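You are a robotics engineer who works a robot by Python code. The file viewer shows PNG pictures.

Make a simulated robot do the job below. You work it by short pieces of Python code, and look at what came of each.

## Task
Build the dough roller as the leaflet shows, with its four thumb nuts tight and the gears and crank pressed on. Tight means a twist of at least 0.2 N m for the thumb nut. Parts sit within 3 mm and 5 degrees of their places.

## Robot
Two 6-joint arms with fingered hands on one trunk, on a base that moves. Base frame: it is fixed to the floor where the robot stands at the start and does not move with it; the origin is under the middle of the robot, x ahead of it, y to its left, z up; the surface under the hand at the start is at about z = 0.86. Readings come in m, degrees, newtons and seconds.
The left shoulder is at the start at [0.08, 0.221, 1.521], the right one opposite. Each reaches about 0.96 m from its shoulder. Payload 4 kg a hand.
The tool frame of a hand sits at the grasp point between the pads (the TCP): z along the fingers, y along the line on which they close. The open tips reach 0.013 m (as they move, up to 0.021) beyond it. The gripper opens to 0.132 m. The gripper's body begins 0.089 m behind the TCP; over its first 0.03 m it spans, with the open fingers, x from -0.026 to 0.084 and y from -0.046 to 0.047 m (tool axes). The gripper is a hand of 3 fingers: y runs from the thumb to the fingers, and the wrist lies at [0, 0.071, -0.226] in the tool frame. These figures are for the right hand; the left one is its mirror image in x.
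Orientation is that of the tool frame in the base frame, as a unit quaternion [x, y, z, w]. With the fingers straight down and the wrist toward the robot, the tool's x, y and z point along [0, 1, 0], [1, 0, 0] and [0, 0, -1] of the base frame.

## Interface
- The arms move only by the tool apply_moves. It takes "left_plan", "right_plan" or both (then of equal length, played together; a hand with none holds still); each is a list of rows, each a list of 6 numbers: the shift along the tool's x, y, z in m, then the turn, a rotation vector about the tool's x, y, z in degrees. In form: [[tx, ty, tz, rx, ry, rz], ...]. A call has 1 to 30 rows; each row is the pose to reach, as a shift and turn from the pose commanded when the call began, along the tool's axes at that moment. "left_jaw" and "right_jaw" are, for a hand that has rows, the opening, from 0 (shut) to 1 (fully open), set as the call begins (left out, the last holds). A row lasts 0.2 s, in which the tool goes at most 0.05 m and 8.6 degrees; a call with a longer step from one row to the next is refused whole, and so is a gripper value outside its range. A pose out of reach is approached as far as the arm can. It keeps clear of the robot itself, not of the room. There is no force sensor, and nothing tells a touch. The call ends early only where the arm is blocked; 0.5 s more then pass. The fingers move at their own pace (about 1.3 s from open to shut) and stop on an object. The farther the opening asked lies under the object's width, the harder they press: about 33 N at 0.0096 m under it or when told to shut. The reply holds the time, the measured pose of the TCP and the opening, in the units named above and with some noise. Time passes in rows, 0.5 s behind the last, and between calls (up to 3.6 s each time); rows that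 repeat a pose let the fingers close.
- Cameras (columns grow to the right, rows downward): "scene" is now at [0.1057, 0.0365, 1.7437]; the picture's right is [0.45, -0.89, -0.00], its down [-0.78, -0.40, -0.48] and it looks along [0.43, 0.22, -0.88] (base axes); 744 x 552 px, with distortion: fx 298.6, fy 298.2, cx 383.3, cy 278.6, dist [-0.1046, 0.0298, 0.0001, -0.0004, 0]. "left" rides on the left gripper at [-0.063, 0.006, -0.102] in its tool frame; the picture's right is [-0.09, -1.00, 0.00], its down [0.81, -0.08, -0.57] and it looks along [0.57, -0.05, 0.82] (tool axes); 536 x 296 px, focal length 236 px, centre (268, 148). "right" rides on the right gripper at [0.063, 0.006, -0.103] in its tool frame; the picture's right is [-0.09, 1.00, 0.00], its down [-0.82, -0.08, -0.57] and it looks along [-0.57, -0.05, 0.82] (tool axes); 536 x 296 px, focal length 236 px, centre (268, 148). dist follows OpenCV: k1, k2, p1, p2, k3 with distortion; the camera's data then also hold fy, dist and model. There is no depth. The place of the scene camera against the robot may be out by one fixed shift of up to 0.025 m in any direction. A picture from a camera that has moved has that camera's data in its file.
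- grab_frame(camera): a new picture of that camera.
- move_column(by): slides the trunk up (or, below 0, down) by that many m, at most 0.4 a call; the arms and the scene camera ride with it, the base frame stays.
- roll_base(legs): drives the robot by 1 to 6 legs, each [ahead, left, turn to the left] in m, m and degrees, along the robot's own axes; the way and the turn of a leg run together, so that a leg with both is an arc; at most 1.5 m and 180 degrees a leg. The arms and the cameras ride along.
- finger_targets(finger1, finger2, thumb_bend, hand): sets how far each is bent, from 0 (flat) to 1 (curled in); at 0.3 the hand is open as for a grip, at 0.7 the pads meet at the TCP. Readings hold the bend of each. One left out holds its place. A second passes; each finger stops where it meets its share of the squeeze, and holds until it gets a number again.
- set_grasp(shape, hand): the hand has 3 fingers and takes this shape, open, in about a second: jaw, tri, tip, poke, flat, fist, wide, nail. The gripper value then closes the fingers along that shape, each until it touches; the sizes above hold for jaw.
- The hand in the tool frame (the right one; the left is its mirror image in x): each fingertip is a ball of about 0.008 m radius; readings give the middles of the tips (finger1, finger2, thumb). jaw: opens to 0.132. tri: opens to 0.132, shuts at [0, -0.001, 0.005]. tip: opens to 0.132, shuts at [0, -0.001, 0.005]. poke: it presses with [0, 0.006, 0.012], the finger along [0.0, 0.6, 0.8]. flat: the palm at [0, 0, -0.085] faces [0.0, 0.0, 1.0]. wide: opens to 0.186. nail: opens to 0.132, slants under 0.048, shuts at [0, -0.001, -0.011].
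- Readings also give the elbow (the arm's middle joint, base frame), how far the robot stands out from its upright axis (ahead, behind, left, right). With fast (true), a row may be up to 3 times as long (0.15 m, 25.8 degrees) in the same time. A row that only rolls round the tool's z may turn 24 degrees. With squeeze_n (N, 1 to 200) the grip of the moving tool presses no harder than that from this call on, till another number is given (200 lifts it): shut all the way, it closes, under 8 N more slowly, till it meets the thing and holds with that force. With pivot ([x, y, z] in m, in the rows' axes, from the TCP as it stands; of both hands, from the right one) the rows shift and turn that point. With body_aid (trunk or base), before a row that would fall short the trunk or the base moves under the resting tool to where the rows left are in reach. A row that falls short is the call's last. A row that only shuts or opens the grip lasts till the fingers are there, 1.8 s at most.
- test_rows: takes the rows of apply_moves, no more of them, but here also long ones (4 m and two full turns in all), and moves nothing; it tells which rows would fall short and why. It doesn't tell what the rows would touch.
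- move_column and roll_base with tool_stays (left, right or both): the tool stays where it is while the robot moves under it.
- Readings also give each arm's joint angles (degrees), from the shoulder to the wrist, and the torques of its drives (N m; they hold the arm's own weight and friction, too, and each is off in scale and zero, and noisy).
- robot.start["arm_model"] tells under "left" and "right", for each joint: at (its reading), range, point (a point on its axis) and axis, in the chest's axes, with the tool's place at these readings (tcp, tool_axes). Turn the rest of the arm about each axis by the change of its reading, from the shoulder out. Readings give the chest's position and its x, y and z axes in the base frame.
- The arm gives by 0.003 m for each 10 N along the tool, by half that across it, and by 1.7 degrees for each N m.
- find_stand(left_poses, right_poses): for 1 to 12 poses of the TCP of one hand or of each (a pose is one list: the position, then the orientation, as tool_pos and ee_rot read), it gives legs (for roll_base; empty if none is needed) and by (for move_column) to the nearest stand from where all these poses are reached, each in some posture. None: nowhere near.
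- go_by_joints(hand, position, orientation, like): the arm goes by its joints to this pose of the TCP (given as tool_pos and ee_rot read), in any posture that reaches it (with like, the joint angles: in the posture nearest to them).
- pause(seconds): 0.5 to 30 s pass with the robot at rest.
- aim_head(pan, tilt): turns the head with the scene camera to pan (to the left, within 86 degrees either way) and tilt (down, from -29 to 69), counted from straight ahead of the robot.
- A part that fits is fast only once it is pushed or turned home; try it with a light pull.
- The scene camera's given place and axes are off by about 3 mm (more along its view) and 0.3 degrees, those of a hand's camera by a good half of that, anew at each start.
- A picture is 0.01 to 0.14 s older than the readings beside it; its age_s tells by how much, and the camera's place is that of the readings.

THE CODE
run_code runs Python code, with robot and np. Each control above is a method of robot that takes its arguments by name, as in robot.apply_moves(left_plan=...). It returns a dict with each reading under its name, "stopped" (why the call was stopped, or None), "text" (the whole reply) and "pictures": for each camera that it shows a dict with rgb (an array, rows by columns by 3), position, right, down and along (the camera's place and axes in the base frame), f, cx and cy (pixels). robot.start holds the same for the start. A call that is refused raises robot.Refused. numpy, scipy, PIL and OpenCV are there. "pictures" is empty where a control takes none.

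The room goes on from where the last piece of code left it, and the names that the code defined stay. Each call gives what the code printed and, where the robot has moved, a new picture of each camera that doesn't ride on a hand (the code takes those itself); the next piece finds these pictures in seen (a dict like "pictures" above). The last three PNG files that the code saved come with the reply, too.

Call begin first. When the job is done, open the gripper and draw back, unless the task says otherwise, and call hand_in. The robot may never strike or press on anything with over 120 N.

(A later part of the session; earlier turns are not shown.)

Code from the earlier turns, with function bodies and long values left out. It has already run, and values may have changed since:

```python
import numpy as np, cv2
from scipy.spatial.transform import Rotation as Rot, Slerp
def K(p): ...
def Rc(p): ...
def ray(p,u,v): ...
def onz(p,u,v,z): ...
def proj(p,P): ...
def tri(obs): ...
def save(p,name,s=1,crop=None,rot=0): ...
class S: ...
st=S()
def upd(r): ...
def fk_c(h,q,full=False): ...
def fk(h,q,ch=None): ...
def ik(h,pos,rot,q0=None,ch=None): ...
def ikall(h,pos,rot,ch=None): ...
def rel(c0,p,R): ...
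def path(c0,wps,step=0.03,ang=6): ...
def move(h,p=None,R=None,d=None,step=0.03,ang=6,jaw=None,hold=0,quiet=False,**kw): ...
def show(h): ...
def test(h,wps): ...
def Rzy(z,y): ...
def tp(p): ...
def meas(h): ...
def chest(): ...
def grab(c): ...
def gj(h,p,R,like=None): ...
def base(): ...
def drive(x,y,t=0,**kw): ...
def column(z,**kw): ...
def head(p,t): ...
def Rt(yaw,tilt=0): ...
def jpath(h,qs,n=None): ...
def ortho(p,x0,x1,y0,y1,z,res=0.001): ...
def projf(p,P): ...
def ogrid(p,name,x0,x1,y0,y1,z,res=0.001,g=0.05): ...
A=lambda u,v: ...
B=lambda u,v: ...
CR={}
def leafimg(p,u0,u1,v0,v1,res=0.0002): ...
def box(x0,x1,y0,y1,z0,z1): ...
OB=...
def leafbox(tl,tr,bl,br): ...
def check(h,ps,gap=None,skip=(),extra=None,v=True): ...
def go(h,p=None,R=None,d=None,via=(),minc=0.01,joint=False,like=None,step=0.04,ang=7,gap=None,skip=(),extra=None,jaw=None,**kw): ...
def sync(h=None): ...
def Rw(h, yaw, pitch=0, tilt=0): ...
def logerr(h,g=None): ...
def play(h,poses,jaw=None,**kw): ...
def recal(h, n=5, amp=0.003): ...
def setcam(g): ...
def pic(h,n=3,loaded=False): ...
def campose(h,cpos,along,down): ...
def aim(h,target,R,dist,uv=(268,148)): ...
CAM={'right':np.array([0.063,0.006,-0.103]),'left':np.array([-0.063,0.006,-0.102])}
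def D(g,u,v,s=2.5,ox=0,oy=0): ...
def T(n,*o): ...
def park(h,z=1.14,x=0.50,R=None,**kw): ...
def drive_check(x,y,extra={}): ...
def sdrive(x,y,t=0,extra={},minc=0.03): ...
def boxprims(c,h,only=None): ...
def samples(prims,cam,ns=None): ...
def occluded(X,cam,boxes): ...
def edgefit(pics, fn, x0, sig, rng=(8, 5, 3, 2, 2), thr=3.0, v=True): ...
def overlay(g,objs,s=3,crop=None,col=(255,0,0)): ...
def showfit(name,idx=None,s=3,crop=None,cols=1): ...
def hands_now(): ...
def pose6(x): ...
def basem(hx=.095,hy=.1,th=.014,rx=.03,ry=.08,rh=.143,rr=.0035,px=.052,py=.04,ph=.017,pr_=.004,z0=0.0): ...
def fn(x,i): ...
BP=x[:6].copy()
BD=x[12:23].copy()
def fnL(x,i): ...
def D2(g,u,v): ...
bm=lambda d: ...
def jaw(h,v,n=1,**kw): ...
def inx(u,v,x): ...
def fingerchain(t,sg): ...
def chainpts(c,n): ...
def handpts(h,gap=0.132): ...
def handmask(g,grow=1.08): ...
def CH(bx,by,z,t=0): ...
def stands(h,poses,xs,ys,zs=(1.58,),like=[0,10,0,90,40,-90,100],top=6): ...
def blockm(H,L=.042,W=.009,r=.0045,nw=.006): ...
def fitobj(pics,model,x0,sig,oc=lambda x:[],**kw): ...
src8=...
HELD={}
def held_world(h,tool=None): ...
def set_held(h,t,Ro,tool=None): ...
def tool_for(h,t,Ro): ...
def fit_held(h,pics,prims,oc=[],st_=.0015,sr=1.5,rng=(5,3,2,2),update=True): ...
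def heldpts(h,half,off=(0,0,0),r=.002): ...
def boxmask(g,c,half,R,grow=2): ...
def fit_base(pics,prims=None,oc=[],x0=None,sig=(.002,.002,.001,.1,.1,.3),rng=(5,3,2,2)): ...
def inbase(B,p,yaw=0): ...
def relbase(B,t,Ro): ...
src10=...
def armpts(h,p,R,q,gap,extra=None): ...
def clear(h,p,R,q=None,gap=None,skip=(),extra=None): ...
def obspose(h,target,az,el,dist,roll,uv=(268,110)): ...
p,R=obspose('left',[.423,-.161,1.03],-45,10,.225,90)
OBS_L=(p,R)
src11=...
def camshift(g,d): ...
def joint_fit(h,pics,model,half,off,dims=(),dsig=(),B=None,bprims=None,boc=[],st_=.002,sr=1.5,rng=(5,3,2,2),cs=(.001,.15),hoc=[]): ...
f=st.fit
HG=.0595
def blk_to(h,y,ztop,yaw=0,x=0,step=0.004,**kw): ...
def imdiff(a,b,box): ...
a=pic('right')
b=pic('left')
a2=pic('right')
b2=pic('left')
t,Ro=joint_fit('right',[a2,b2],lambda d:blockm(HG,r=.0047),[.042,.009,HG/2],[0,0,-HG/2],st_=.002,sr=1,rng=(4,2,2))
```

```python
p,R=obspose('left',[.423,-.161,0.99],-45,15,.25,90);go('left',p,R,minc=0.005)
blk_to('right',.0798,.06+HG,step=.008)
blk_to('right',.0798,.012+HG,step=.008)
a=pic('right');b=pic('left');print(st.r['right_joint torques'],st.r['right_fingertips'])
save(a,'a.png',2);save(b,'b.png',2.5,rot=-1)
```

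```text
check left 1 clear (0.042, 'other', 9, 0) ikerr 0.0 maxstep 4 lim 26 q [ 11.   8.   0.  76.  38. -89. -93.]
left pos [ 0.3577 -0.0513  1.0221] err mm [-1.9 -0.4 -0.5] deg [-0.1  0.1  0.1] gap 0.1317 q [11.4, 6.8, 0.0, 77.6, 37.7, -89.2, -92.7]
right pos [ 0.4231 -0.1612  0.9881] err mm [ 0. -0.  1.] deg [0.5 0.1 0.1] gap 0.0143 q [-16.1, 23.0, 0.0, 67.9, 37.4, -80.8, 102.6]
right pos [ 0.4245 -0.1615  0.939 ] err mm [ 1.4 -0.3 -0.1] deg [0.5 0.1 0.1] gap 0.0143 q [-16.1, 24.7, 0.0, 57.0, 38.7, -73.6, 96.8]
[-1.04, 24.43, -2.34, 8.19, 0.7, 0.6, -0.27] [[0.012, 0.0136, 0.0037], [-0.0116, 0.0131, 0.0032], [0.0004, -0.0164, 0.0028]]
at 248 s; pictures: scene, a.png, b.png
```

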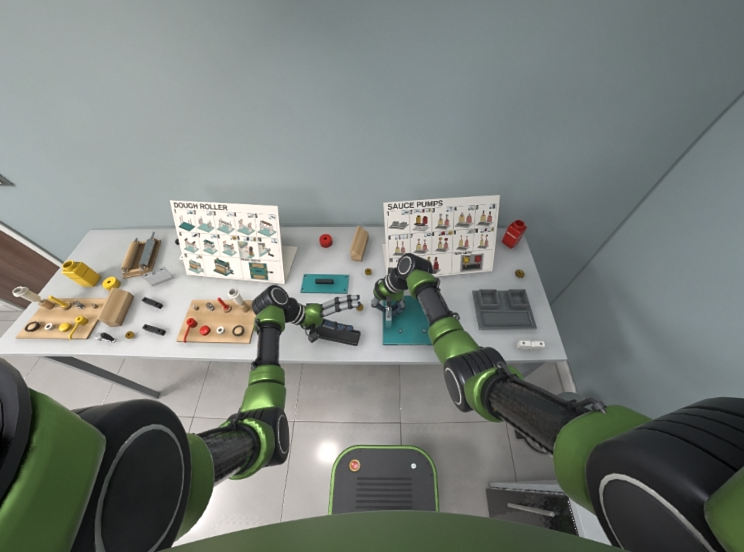

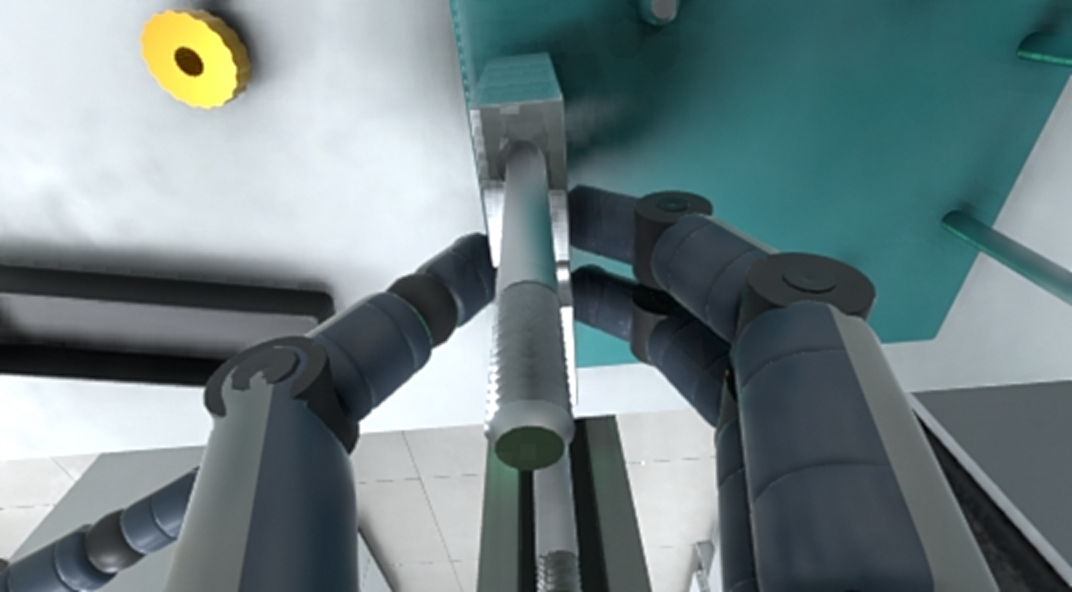

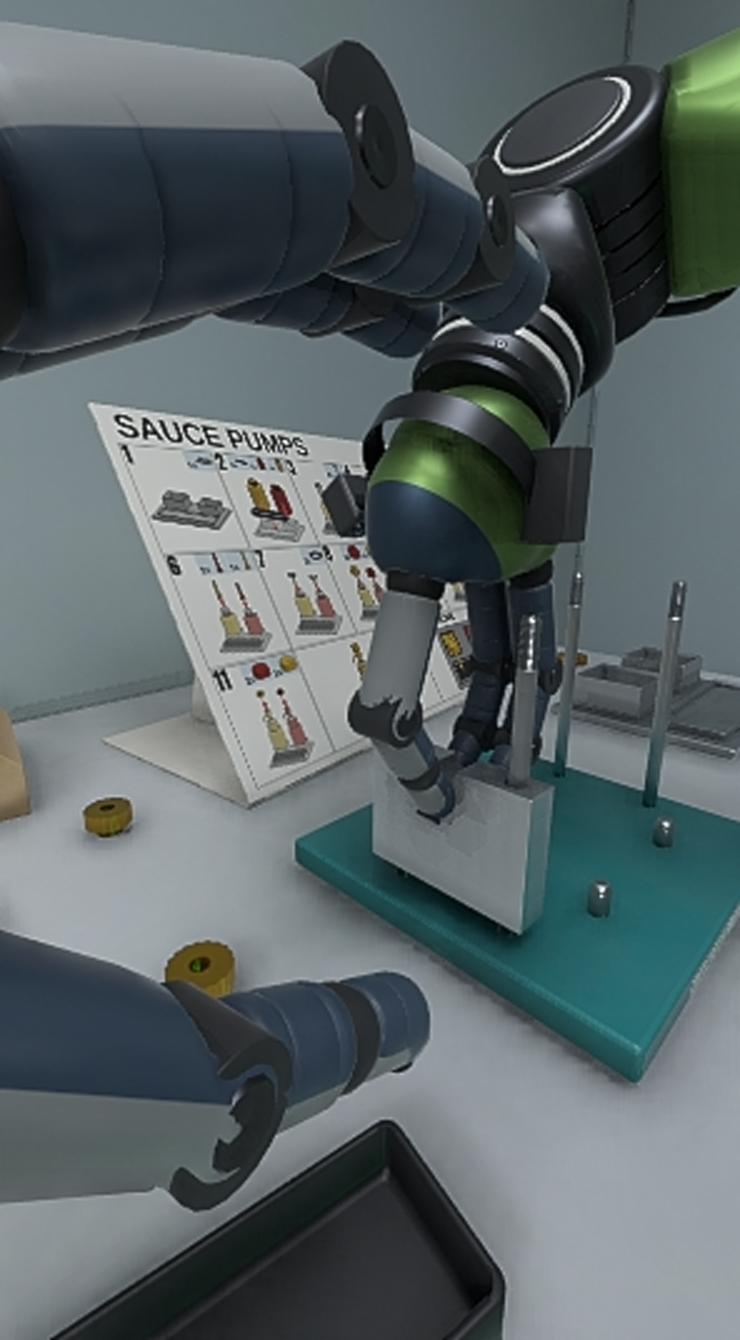

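```python
src8=src8.replace("[.05*m,.015,-.155,.02],","[.05*m,.015,-.155,.02],[-.05*m,.01,-.14,.022],");open('h8.py','w').write(src8);exec(src8)
blk_to('right',.0798,.0005+HG,step=.003)
print(st.r['right_joint torques'])
jaw('right',0.3)
move('right',d=[0,0,0.06],step=.015);move('right',d=[0,0,0.07],step=.03)
a=pic('right');b=pic('left')
def stack_fit(pics,y,ztop,H,B=None,sig=(.001,.001,.002,.5,.5,.5),extra=[],hsig=0.0):
    B=BP if B is None else B;RB,tB=pose6(B)
    def fn(x,i):
        g=camshift(pics[i],x[7+6*i:13+6*i]);R=RB*Rot.from_rotvec(np.radians(x[3:6]));t=tB+RB.apply(x[:3])
        return g,[(blockm(x[6],r=.0047)[:-2],R,t,[]),(basem(*BD),RB,tB,[([0,y,ztop/2],[.044,.011,ztop/2+.001])]+extra)]
    x=edgefit(pics,fn,np.r_[0,y,ztop,0,0,0,H,np.zeros(6*len(pics))],np.r_[sig,hsig,np.tile([.001]*3+[.15]*3,len(pics))],rng=(4,2,2))
    print('block in base',(x[:3]*1e3).round(2),x[3:6].round(2),'H',x[6].round(4),(x[7:].reshape(-1,6)*[1e3,1e3,1e3,1,1,1]).round(2).tolist());return x
stack_fit([a,b],.08,HG,HG,hsig=.001)
f=st.fit;save(overlay(*f['fn'](f['x'],1),3,(100,0,400,296)),'b.png',rot=-1)
```

```text
right pos [ 0.4228 -0.1618  0.9296] err mm [-0.2 -0.6  2. ] deg [0.5 0.1 0.1] gap 0.0144 q [-16.1, 25.2, 0.0, 54.5, 39.1, -72.0, 95.5]
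[-1.43, 21.79, -2.31, 6.87, 0.66, 0.41, -0.22]
right pos [ 0.4231 -0.1618  0.9892] err mm [ 0.1 -0.7  1.6] deg [0.5 0.1 0.1] gap 0.0403 q [-16.1, 22.8, 0.0, 68.2, 37.4, -80.9, 102.6]
right pos [ 0.4224 -0.1626  1.058 ] err mm [-0.6 -1.5  0.4] deg [0.5 0.1 0.1] gap 0.0403 q [-16.1, 23.0, 0.0, 79.6, 36.8, -90.1, 109.5]
fit n 908 median px 0.21 inl 0.90
block in base [ 0.19 80.8  62.08] [ 0.05  0.02 -0.3 ] H 0.0591 [[0.33, -1.55, -0.45, 0.36, 0.12, 0.12], [-1.72, -1.7, -0.1, 0.15, 0.23, -0.01]]
at 253 s; pictures: scene, b.png
```

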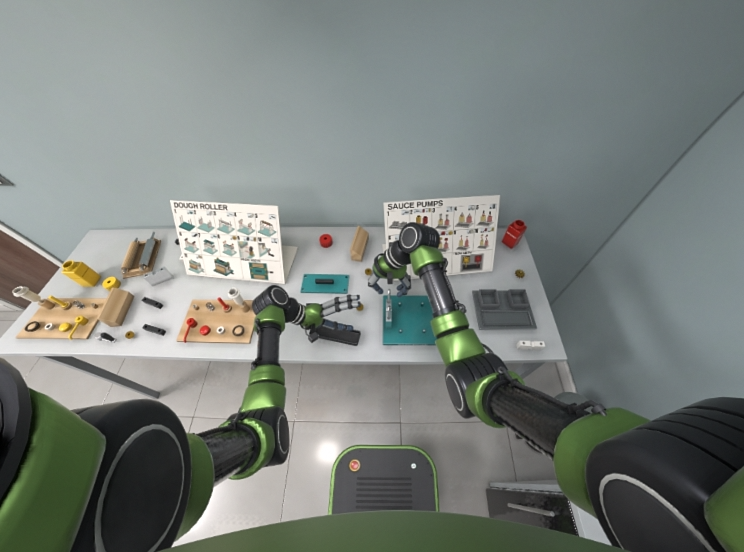

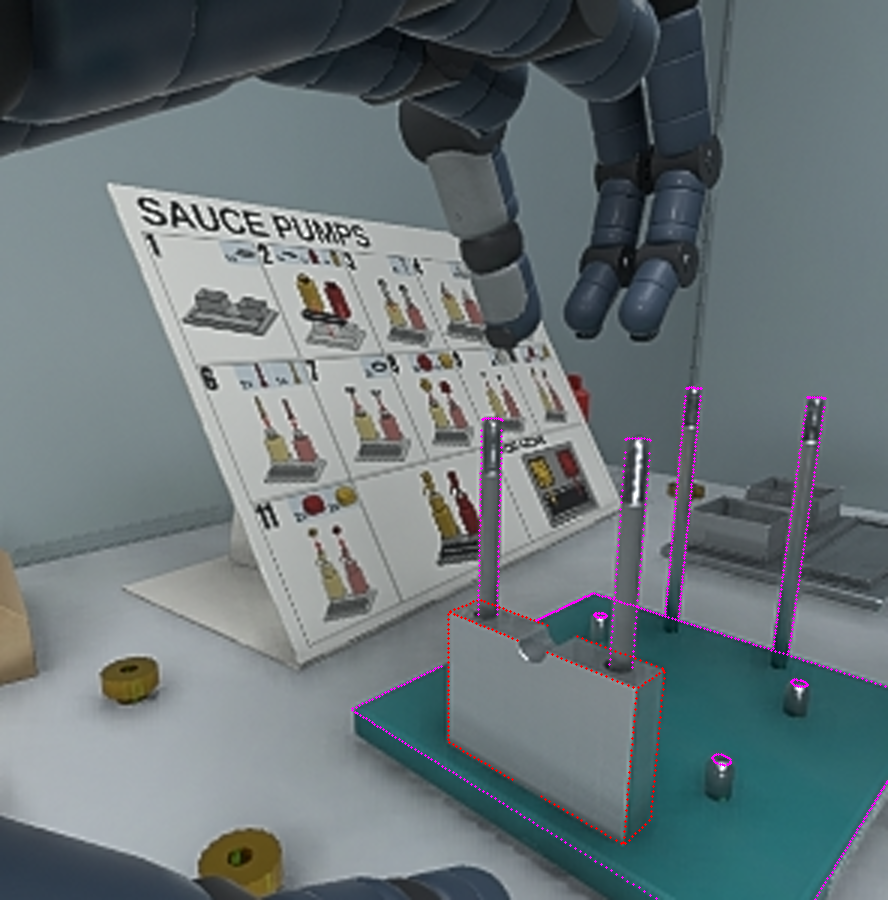

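```python
p,R=obspose('left',[.423,-.161,0.90],-45,12,.19,90,(330,110));print(p)
go('left',p,R,jaw=0.5,gap=.07,minc=0.01)
b=pic('left',5)
stack_fit([b],.08,.062,.06,hsig=.002)
f=st.fit;save(np.vstack([cv2.resize(b['rgb'][:220,200:440],None,fx=4,fy=4,interpolation=cv2.INTER_CUBIC),overlay(*f['fn'](f['x'],0),4,(200,0,440,220))]),'b.png',rot=-1)
```

```text
[ 0.4032 -0.1094  0.9592]
check left 3 clear (0.02, 'drip', 22, 2) ikerr 0.0 maxstep 12 lim 32 q [   4.   19.    0.   48.   43.  -70. -100.]
left pos [ 0.4015 -0.111   0.9597] err mm [-1.7 -1.6  0.5] deg [ 0.1  0.1 -0.4] gap 0.0717 q [3.5, 17.4, 0.0, 50.5, 42.8, -70.9, -99.3]
fit n 208 median px 0.29 inl 0.75
block in base [-1.46 79.59 61.03] [ 0.13 -0.25  0.11] H 0.0607 [[0.46, -0.86, -0.48, 0.19, -0.05, 0.0]]
at 255 s; pictures: scene, b.png
```

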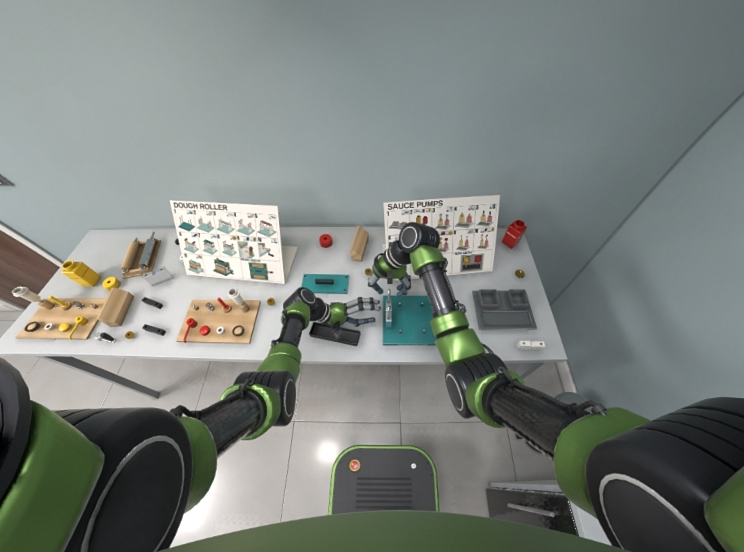

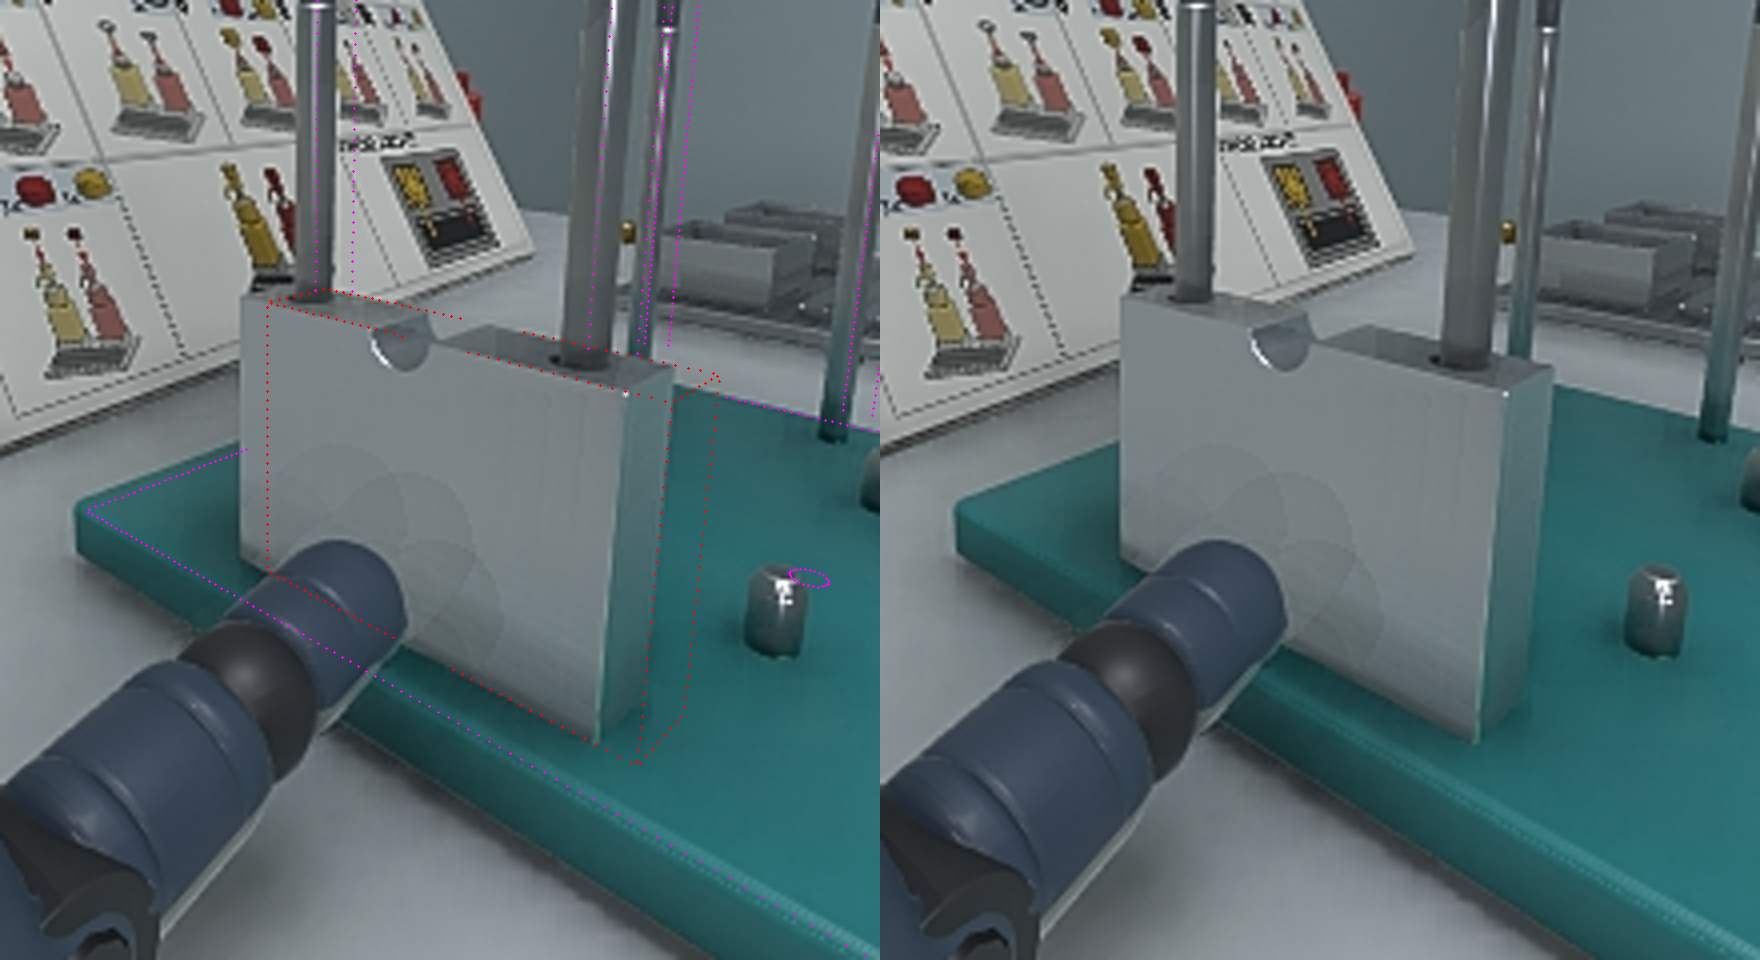

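```python
a=pic('right');b2=pic('left')
print(np.abs(b2['rgb'].astype(int)-b['rgb']).mean(),b['raw'][0]-b['position'],b2['raw'][0]-b2['position'],base(),chest()[0])
oc=[([0,.08,.03],[.044,.011,.032])]
x=fit_base([a],oc=oc,sig=(.006,.006,.001,.1,.1,2),rng=(12,8,5,3,2));im1=overlay(*st.fit['fn'](x,0),2)
x=fit_base([b2],oc=oc,sig=(.006,.006,.001,.1,.1,2),rng=(12,8,5,3,2));im2=overlay(*st.fit['fn'](x,0),2)
save(np.vstack([im1,im2]),'a.png')
```

```text
2.908796389673255 [-0.0018 -0.0014  0.0014] [-0.0018 -0.0014  0.0014] [-0.1609 -0.1524  0.    ] [-0.1592 -0.1493  1.5796]
fit n 321 median px 0.15 inl 0.95
base [ 0.4224 -0.2413  0.8758 -0.2456 -0.0084  0.015 ] d [-0.28 -0.01  0.87 -0.28 -0.11 -0.23] sd [0.11 0.08 0.22 0.04 0.06 0.06]
fit n 233 median px 0.36 inl 0.73
base [ 0.4265 -0.2387  0.8763  0.0392 -0.0632  0.6233] d [ 3.82  2.6   1.35  0.   -0.17  0.38] sd [0.14 0.24 0.16 0.08 0.06 0.04]
at 255 s; pictures: a.png
```

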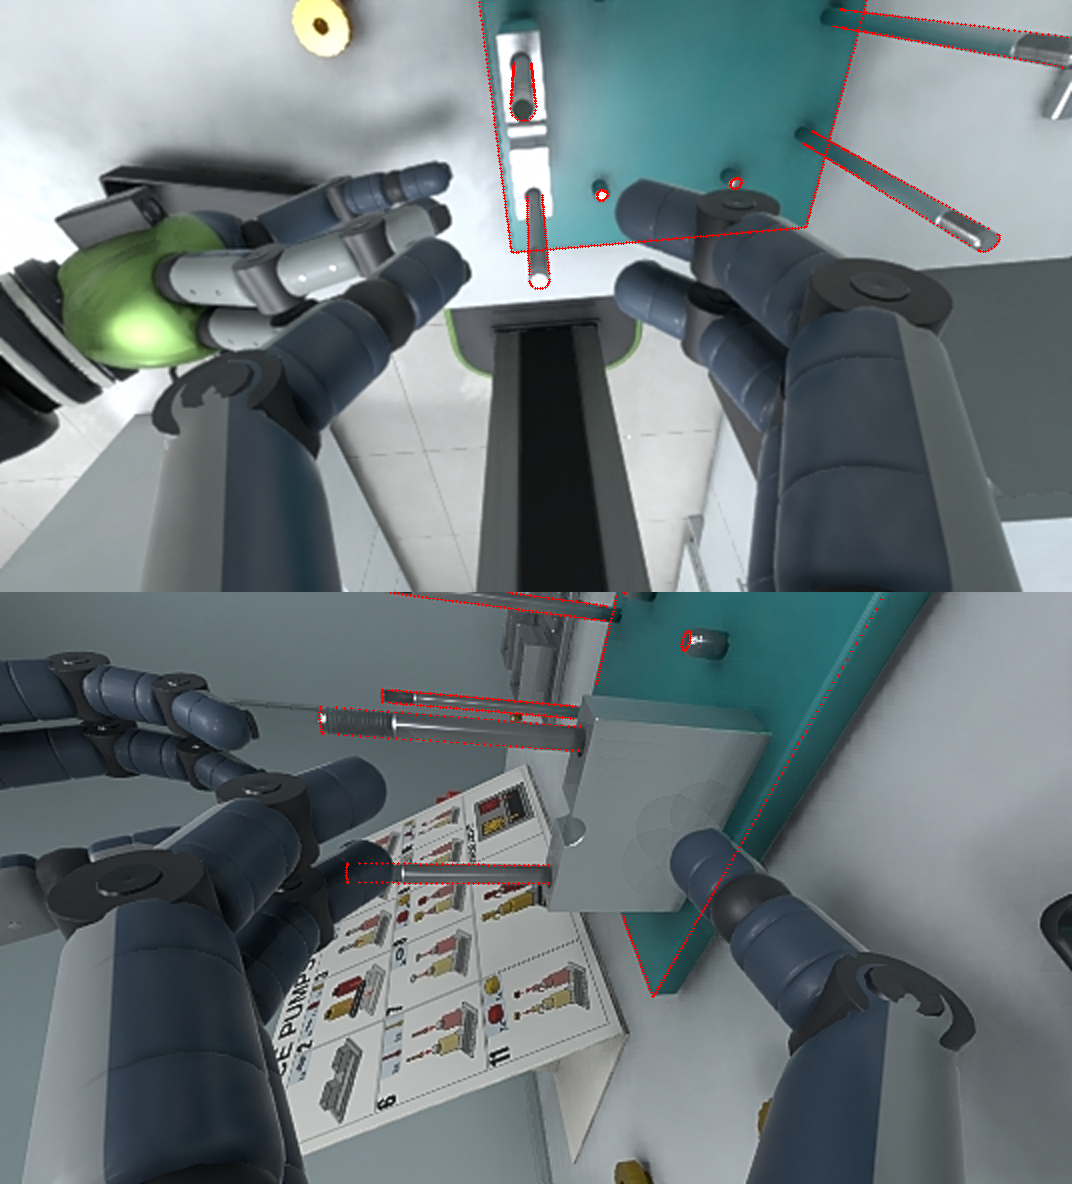

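```python
src12=r'''
OB['rods']=box(.380,.466,-.331,-.151,.86,1.02)
def left_travel():
    b=base();p,R=OBS_L
    go('left',[b[0]+0.47,b[1]+0.22,1.19],R*Rot.from_rotvec([0,0,0]),jaw=1,gap=.132,via=[(st.cmd['left'][0]+[-.01,.03,.02],st.cmd['left'][1])],minc=0.005)
def right_travel(extra=None,yaw=-15,pitch=15,z=1.16,x=0.46):
    b=base();p=st.cmd['right'][0]
    via=[(np.r_[p[:2],max(p[2],min(z,1.10))],st.cmd['right'][1])]
    go('right',[b[0]+x,b[1]-0.24,z],Rw('right',yaw,pitch),via=via,extra=extra,minc=0.005)
def fit_block(pics,c,yaw,H,hs=0.001):
    x=fitobj(pics,lambda d:blockm(d[0],r=.0047),np.r_[c,0,0,yaw,H],[.003,.003,.002,0,0,3,hs],rng=(9,6,3,2,2));print('block',x.round(4),st.fit['sd'].round(4));return x
def look_block(h,c,yaw,H,pitch=0):
    R=Rw(h,yaw,pitch);c=np.array(c,float);dx=Rot.from_euler('z',yaw,degrees=True).apply([1,0,0])
    go(h,c+[0,0,.10]+dx*.0,R,jaw=.6,gap=.08);recal(h);P=[pic(h)]
    go(h,c+[0,0,.055]+dx*.01,R);P.append(pic(h))
    x=fit_block(P,c,yaw,H);showfit('a.png',None,3,(160,0,380,200),2);return x
def grasp_block(h,G,depth,sq=30,lift=0.09,op=.3,skip=()):
    R=Rw(h,G[5],0)
    go(h,[G[0],G[1],G[2]+0.03],R,jaw=op,gap=op*.132,skip=skip)
    go(h,[G[0],G[1],G[2]-depth],R,step=0.01,gap=op*.132,minc=-0.004,skip=skip);a=pic(h)
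    x=fit_block([a],G[:3],G[5],G[6],0);d=x[:3]-G[:3];d[2]=0
    if np.linalg.norm(d)>0.0006 and np.linalg.norm(d)<.004: move(h,d=d,hold=1)
    jaw(h,0,squeeze_n=sq);print('gap',st.r[h+'_finger_gap'],st.r[h+'_fingertips'])
    set_held(h,x[:3],pose6(x)[0])
    move(h,d=[0,0,0.02],step=0.007,quiet=True);move(h,d=[0,0,lift-.02],step=0.02);c=pic(h)
    fit_held(h,[c],blockm(G[6],r=.0047),sr=2);print(HELD[h][0],HELD[h][1].as_euler('xyz',degrees=True),st.r[h+'_finger_gap'])
    showfit('b.png',None,4,(190,0,350,230))
'''
open('h12.py','w').write(src12);exec(src12)
left_travel();right_travel()
R=Rw('right',-61.7,0)
_=stands('right',[([.586,.753,.914],R),([.586,.753,1.05],R)],(-.05,.02,.1),(.95,1.05,1.15),top=3)
```

```text
check left 8 clear (0.012, 'drip', 18, 0) ikerr 11.2 maxstep 10 lim 0 q [  30.    5.    0.  104.   46. -115.  -92.]
Traceback (most recent call last):
  File "code48", line 30, in <module>
    left_travel();right_travel()
    ~~~~~~~~~~~^^
AssertionError: unsafe path
at 255 s; pictures: none, as the robot has not moved
```

```python
src12=src12.replace("""    go('left',[b[0]+0.47,b[1]+0.22,1.19],R*Rot.from_rotvec([0,0,0]),jaw=1,gap=.132,via=[(st.cmd['left'][0]+[-.01,.03,.02],st.cmd['left'][1])],minc=0.005)""",
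"""    R=obspose('left',[0,0,0],-30,0,.2,90)[1]
    go('left',[b[0]+0.50,b[1]+0.22,1.19],R,via=[(st.cmd['left'][0]+[-.015,.03,.04],st.cmd['left'][1])],minc=0.005)""")
open('h12.py','w').write(src12);exec(src12)
left_travel();right_travel()
R=Rw('right',-61.7,0)
_=stands('right',[([.586,.753,.914],R),([.586,.753,1.05],R)],(-.05,.02,.1),(.95,1.05,1.15),top=3)
```

```text
check left 9 clear (0.027, 'other', 9, 0) ikerr 0.0 maxstep 9 lim 13 q [  32.    0.    0.  105.   52. -102.  -86.]
left pos [0.3369 0.0662 1.1888] err mm [-2.2 -1.4 -1.2] deg [ 0.   0.  -0.2] gap 0.0652 q [32.0, -0.5, 0.0, 106.5, 51.7, -102.2, -86.2]
check right 9 clear (0.046, 'rods', 9, 0) ikerr 0.0 maxstep 9 lim 9 q [  13.   -2.    0.  129.   41. -106.  105.]
right pos [ 0.2992 -0.3936  1.1584] err mm [ 0.1 -1.2 -1.6] deg [0.4 0.4 0.3] gap 0.0403 q [14.0, -2.7, 0.0, 129.3, 42.2, -106.2, 105.0]
(np.float64(34.9), 0.02, 1.15, 1.58, [26, 16, 0, 65, 37, -61, 113], [26, 15, 0, 89, 32, -80, 127])
(np.float64(34.2), 0.02, 1.05, 1.58, [14, 10, 0, 73, 32, -56, 126], [14, 9, 0, 97, 27, -76, 138])
(np.float64(29.8), -0.05, 1.05, 1.58, [12, 23, 0, 55, 33, -50, 124], [12, 20, 0, 82, 26, -72, 138])
at 259 s; pictures: scene
```

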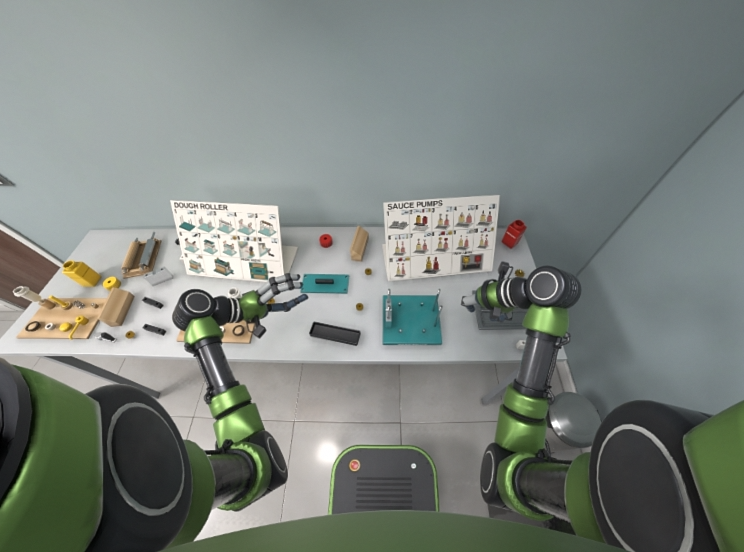

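```python
sdrive(0.01,1.10)
G=look_block('right',[.5862,.7528,.920],-61.7,.0595)
```

```text
drive clear (0.117, 'ypump', 22, 'left')
base [ 0.016   1.0981 -0.6   ]
check right 7 clear (0.079, 'cradle', 18, 6) ikerr 0.0 maxstep 7 lim 14 q [ 19.  13.   0.  87.  30. -73. 130.]
right pos [0.5851 0.7514 1.0184] err mm [-1.1 -1.4 -1.6] deg [ 0.1 -0.2 -0. ] gap 0.0781 q [19.5, 11.6, 0.0, 88.9, 30.2, -73.4, 130.1]
recal right 10 [-0.9  -1.3  -1.89] [ 0.04 -0.25  0.03]
check right 2 clear (0.047, 'cradle', 18, 1) ikerr 0.0 maxstep 6 lim 44 q [ 20.  14.   0.  79.  32. -67. 125.]
right pos [0.5916 0.7436 0.9745] err mm [ 0.7 -0.4 -0.5] deg [ 0.1  0.4 -0. ] gap 0.0781 q [20.1, 13.2, 0.0, 79.6, 31.6, -67.6, 125.5]
fit n 202 median px 0.47 inl 0.68
block [  0.5855   0.7548   0.9181   0.       0.     -61.6958   0.0596] [0.0001 0.0001 0.0004 0.     0.     0.1256 0.0009]
at 272 s; pictures: scene, a.png
```

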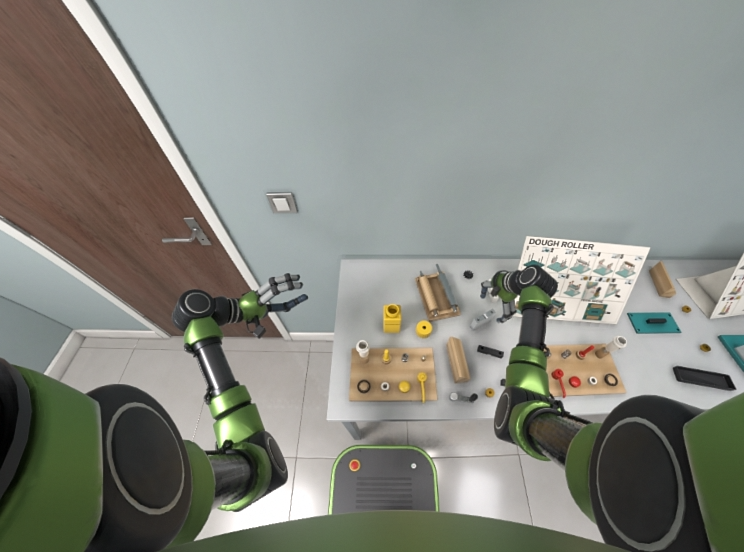

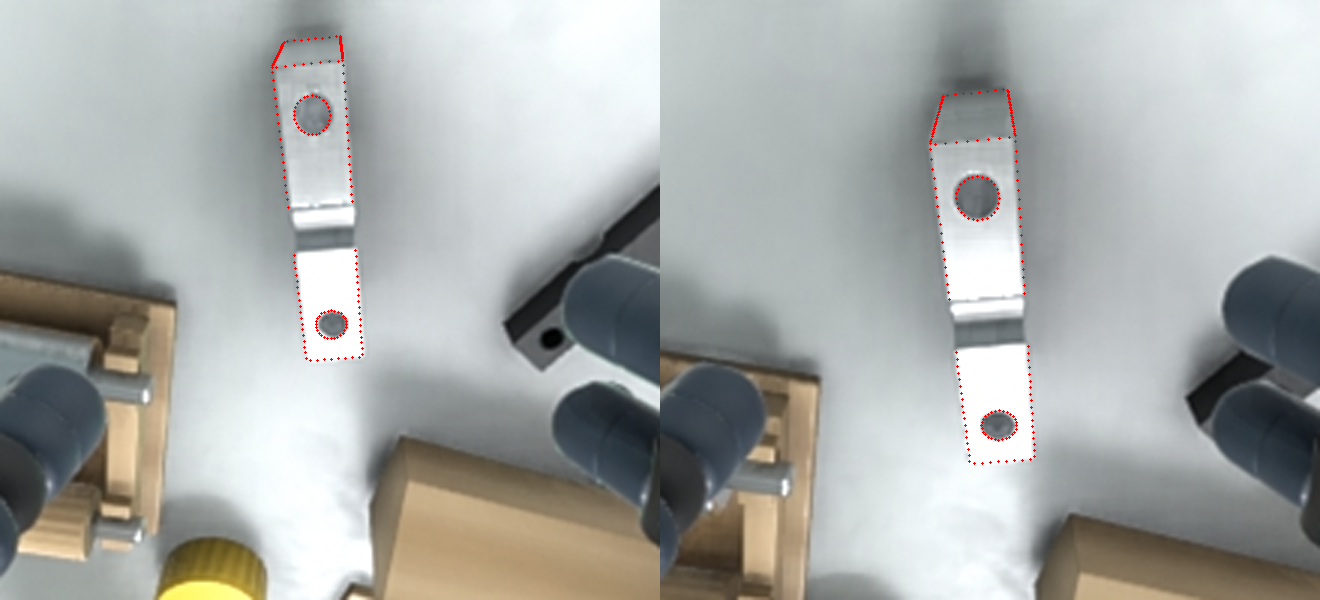

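```python
src13=r'''
def pic(h,n=3,wc=0.26):
    gs=[grab(h) for i in range(n)];g=gs[0];g['rgb']=np.mean([x['rgb'] for x in gs],0).round().astype(np.uint8)
    g['h']=h;g['raw']=(g['position'].copy(),Rot.from_matrix(Rc(g).T));g['cmd']=st.cmd[h]
    R=g['raw'][1]*CR[h].inv();pc=g['raw'][0]-R.apply(CAM[h]);pm,Rm=meas(h)
    R=Rot.from_rotvec(.4*(Rm*R.inv()).as_rotvec())*R
    g['tool']=((1-wc)/2*(pc+pm)+wc*st.cmd[h][0],R)
    g['hands']=[(k,g['tool'] if k==h else meas(k),st.r[k+'_fingertips']) for k in('left','right')]
    return setcam(g)
def intool(g,t,Ro=None):
    p,R=g['tool'];return R.inv().apply(np.array(t)-p) if Ro is None else (R.inv().apply(np.array(t)-p),R.inv()*Ro)
def grasp_block(h,G,depth,sq=30,lift=0.09,op=.3,skip=()):
    R=Rw(h,G[5],0)
    go(h,[G[0],G[1],G[2]+0.03],R,jaw=op,gap=op*.132,skip=skip)
    go(h,[G[0],G[1],G[2]-depth+.001],R,step=0.01,gap=op*.132,minc=-0.004,skip=skip);a=pic(h)
    x=fit_block([a],G[:3],G[5],G[6],0);d=intool(a,x[:3])-[0,0,-depth];print('offset in tool mm',(d*1e3).round(2))
    assert np.linalg.norm(d)<.005
    move(h,d=R.apply(d),hold=1)
    jaw(h,0,squeeze_n=sq);print('gap',st.r[h+'_finger_gap'],st.r[h+'_fingertips'])
    HELD[h]=(np.array([0,0,-depth]),R.inv()*pose6(G)[0])
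    move(h,d=[0,0,0.02],step=0.007,quiet=True);move(h,d=[0,0,lift-.02],step=0.02);c=pic(h)
    fit_held(h,[c],blockm(G[6],r=.0048),sr=2,rng=(7,5,3,2,2));print(HELD[h][0],HELD[h][1].as_euler('xyz',degrees=True),st.r[h+'_finger_gap'])
    showfit('b.png',None,4,(190,0,350,230))
'''
open('h13.py','w').write(src13);exec(src13)
G[2]=.9195;G[6]=.0595
grasp_block('right',G,.007)
```

```text
check right 1 clear (0.035, 'cradle', 18, 0) ikerr 0.0 maxstep 4 lim 48 q [ 19.  13.   0.  76.  32. -63. 124.]
right pos [0.585  0.7544 0.9492] err mm [-0.5 -0.4 -0.3] deg [ 0.1  0.4 -0.1] gap 0.0518 q [19.0, 12.1, 0.0, 76.8, 32.0, -63.7, 124.2]
check right 4 clear (0.025, 'cradle', 21, 3) ikerr 0.0 maxstep 3 lim 49 q [ 19.  14.   0.  68.  34. -58. 120.]
right pos [0.5854 0.7548 0.9125] err mm [-0.1  0.  -1. ] deg [ 0.1  0.4 -0.1] gap 0.0403 q [19.1, 13.3, 0.0, 69.1, 34.0, -58.2, 120.1]
fit n 97 median px 0.30 inl 0.78
block [  0.5855   0.754    0.9186   0.       0.     -61.6593   0.0595] [0.0001 0.0001 0.0002 0.     0.     0.0976 0.    ]
offset in tool mm [0.35 0.12 1.15]
right pos [0.5849 0.755  0.9116] err mm [-0.6  0.6 -0.8] deg [ 0.1  0.4 -0.1] gap 0.0403 q [19.1, 13.3, 0.0, 68.9, 34.1, -58.1, 120.0]
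gap 0.016 [[0.0121, 0.0145, 0.005], [-0.0121, 0.014, 0.0051], [-0.0002, -0.0137, 0.0017]]
right pos [0.5848 0.7555 1.0025] err mm [-0.7  1.1  0.1] deg [ 0.1  0.4 -0.1] gap 0.016 q [19.0, 11.5, 0.0, 86.5, 30.1, -71.5, 129.3]
fit n 78 median px 0.21 inl 0.87
held change mm [-0.11  1.25  0.81] deg [2.87 1.9  0.2 ] sd [0.18 0.07 0.4  0.43 0.41 0.12]
[-0.0001  0.0012 -0.0062] [-177.1229   -1.8901   -0.2513] 0.016
at 279 s; pictures: scene, b.png
```

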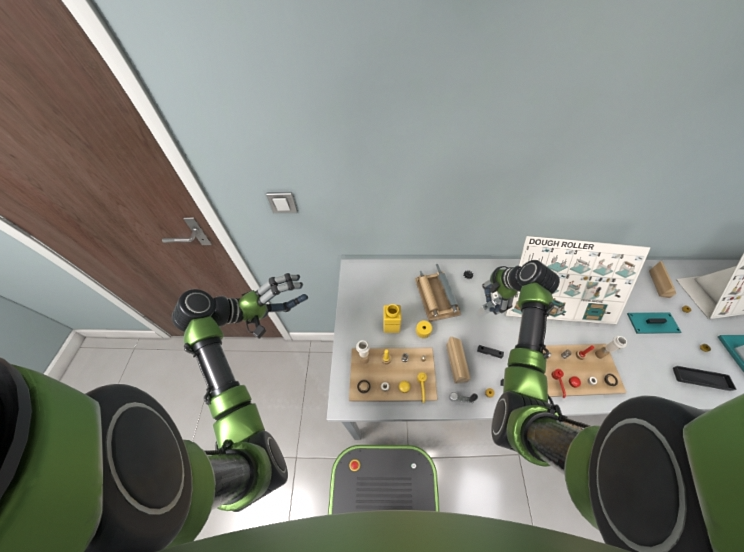

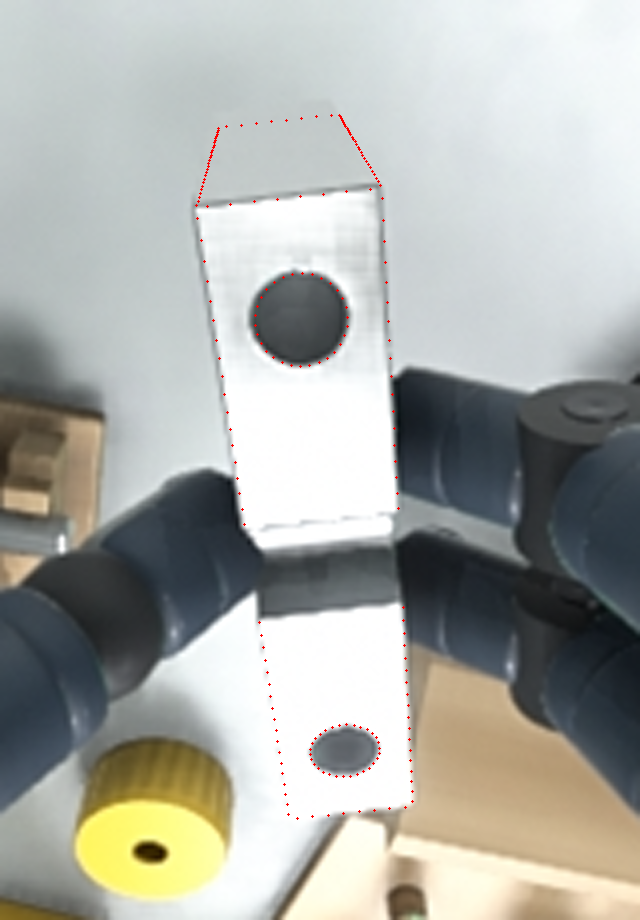

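```python
src11=src11.replace("t0,R0=held_world(h);","t0,R0=held_world(h,pics[0]['tool']);");open('h11.py','w').write(src11);exec(src11)
src14=r'''
RT_=.1393
def blk_to(h,y,ztop,yaw=0,x=0,step=0.004,**kw):
    p,R=tool_for(h,*inbase(BP,[x,y,ztop],yaw));return move(h,p,R,step=step,hold=1,**kw)
STK={}   # stack heights by side
def stack_oc(): return [([0,y,z/2],[.043,.010,z/2+.001]) for y,z in STK.items()]
def meas_block(H,wide=False,sr=1.5,h='right'):
    o='left' if h=='right' else 'right'
    a=pic(h);b=pic(o)
    t,Ro=joint_fit(h,[a,b],lambda d:blockm(H,r=.0048),[.042,.009,H/2],[0,0,-H/2],st_=.002,sr=sr,rng=(9,6,4,2,2) if wide else (6,3,2,2),boc=stack_oc(),cs=(.001,.12))
    hl=[relbase(BP,t+Ro.apply([s*.03,0,-H]),Ro)[0] for s in(1,-1)];print('bottom holes',[(x*1e3).round(2) for x in hl])
    st.pp=(a,b);return t,Ro,hl
def showjoint(c0=(180,0,400,230),c1=(130,0,440,230),s=3):
    f=st.fit;A=overlay(*f['fn'](f['x'],0),s,c0);B=np.rot90(overlay(*f['fn'](f['x'],1),s,c1),-1)
    Hh=max(A.shape[0],B.shape[0]);save(np.hstack([np.pad(x,((0,Hh-x.shape[0]),(0,0),(0,0))) for x in(A,B)]),'a.png')
def align_block(y,H,yaw=0,h='right',tol=.0005,n=4):
    for i in range(n):
        t,Ro,hl=meas_block(H,wide=i==0,sr=1.5 if i==0 else .7,h=h)
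        e=max(np.hypot(abs(x[0])-.03,x[1]-y) for x in hl);print('err',round(e*1e3,2))
        if i>0 and e<tol: set_held(h,t,Ro);break
        set_held(h,t,Ro);blk_to(h,y,RT_+.005+H,yaw,step=.008,quiet=True)
    showjoint()
'''
open('h14.py','w').write(src14);exec(src14)
STK[.08]=.0615
ex=heldpts('right',[.042,.009,HG/2],[0,0,-HG/2])
right_travel(ex)
sdrive(-0.15,-0.15,extra={'right':ex})
p,R=tool_for('right',*inbase(BP,[0,-.08,RT_+.025+HG]))
go('right',p+[0,0,.03],R,extra=ex);go('right',p,R,extra=ex,minc=0.005)
for az,el,dist in((-45,10,.27),(-30,10,.25),(-30,10,.22),(-20,10,.23)):
    p,R=obspose('left',[.423,-.321,1.03],az,el,dist,90);q,e=ik('left',p,R);print(az,p,q.round(0),round(e,1),clear('left',p,R,q,.132))
```

```text
check right 10 clear (0.054, 'cradle', 39, 0) ikerr 0.0 maxstep 5 lim 10 q [  12.   -2.    0.  129.   41. -105.  106.]
right pos [0.4771 0.8584 1.1607] err mm [1.2 0.7 0.7] deg [ 0.2  0.1 -0.1] gap 0.0162 q [12.0, -2.4, 0.0, 129.6, 41.2, -105.5, 106.4]
drive clear (0.09, 'rods', 46, 'right')
base [-0.1483 -0.1574  0.1   ]
check right 4 clear (0.047, 'rods', 47, 3) ikerr 0.0 maxstep 10 lim 6 q [   0.   19.    0.   96.   40. -109.  104.]
right pos [ 0.4238 -0.3207  1.1208] err mm [ 0.  -0.2 -1.6] deg [-0.1  0.3 -0.1] gap 0.0156 q [0.4, 18.7, 0.0, 97.2, 39.7, -109.4, 104.9]
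check right 1 clear (0.017, 'rods', 47, 0) ikerr 0.0 maxstep 4 lim 10 q [   0.   18.    0.   93.   39. -105.  101.]
right pos [ 0.4234 -0.3216  1.0908] err mm [-0.4 -1.1 -1.6] deg [-0.   0.1 -0.1] gap 0.0156 q [0.4, 17.2, 0.0, 94.1, 38.8, -105.6, 101.6]
-45 [ 0.3464 -0.1932  1.0552] [ -7.   0.   0.  88.  41. -78. -78.] 0.0 (0.027, 'rods', 18)
-30 [ 0.3312 -0.2299  1.0518] [-18.  -8.   0.  96.  34. -62. -57.] 0.0 (0.043, 'rods', 18)
-30 [ 0.354  -0.2486  1.0466] [-20.  -4.   0.  91.  34. -60. -55.] 0.0 (0.02, 'rods', 18)
-20 [ 0.3339 -0.2569  1.0483] [-27. -10.   0.  97.  24. -52. -37.] 0.0 (0.041, 'rods', 18)
at 291 s; pictures: scene
```

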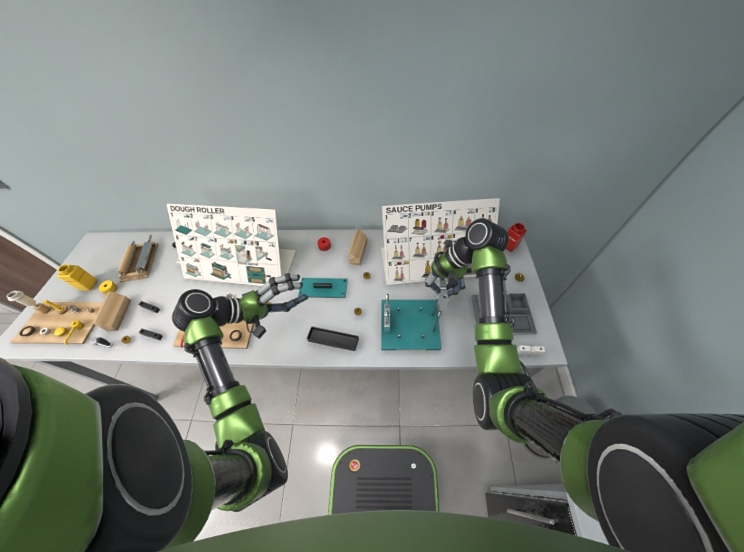

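```python
OBS_R=obspose('left',[.423,-.321,1.03],-33,10,.235,90)
go('left',*OBS_R,via=[(OBS_R[0]+[-.04,.04,.05],OBS_R[1])],jaw=1,gap=.132)
align_block(-.08,HG)
```

```text
check left 9 clear (0.027, 'rods', 18, 8) ikerr 0.0 maxstep 8 lim 16 q [-17.  -4.   0.  92.  36. -64. -61.]
left pos [ 0.3456 -0.2348  1.05  ] err mm [-1.4  0.3  0.8] deg [ 0.1 -0.2  0. ] gap 0.1319 q [-17.0, -5.0, 0.0, 92.8, 35.8, -63.7, -60.4]
fit n 619 median px 0.15 inl 0.92
change [ 1.44  2.    0.54 -2.26 -0.1   0.17] sd [0.24 0.26 0.19 0.21 0.18 0.11] dims []
cams [[0.83, -0.43, 0.2, 0.07, 0.03, -0.02], [-0.29, -1.23, -1.06, -0.04, 0.15, 0.05]]
in base mm [  0.23 -80.03 223.07] euler [-2.39 -0.23  0.25]
bottom holes [array([ 30.47, -82.38, 163.74]), array([-29.52, -82.64, 163.5 ])]
err 2.68
fit n 597 median px 0.17 inl 0.90
change [ 1.2   1.25  1.41 -0.54 -0.17 -0.06] sd [0.24 0.25 0.2  0.19 0.16 0.11] dims []
cams [[0.7, -1.17, -0.15, 0.08, 0.07, -0.0], [-0.64, -0.91, -0.81, -0.1, 0.18, -0.01]]
in base mm [  1.16 -80.37 203.59] euler [-0.58 -0.29  0.29]
bottom holes [array([ 31.47, -80.82, 144.25]), array([-28.53, -81.12, 143.95])]
err 1.85
fit n 599 median px 0.16 inl 0.90
change [ 0.1   1.52  1.4  -0.14  0.1  -0.29] sd [0.24 0.25 0.2  0.18 0.15 0.11] dims []
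cams [[0.6, -0.88, -0.47, -0.07, 0.04, 0.09], [-0.78, -1.03, -0.75, -0.08, 0.18, 0.01]]
in base mm [  0.11 -79.88 203.94] euler [-0.17  0.12 -0.28]
bottom holes [array([ 29.99, -80.2 , 144.37]), array([-30.01, -79.91, 144.5 ])]
err 0.2
at 296 s; pictures: scene, a.png
```

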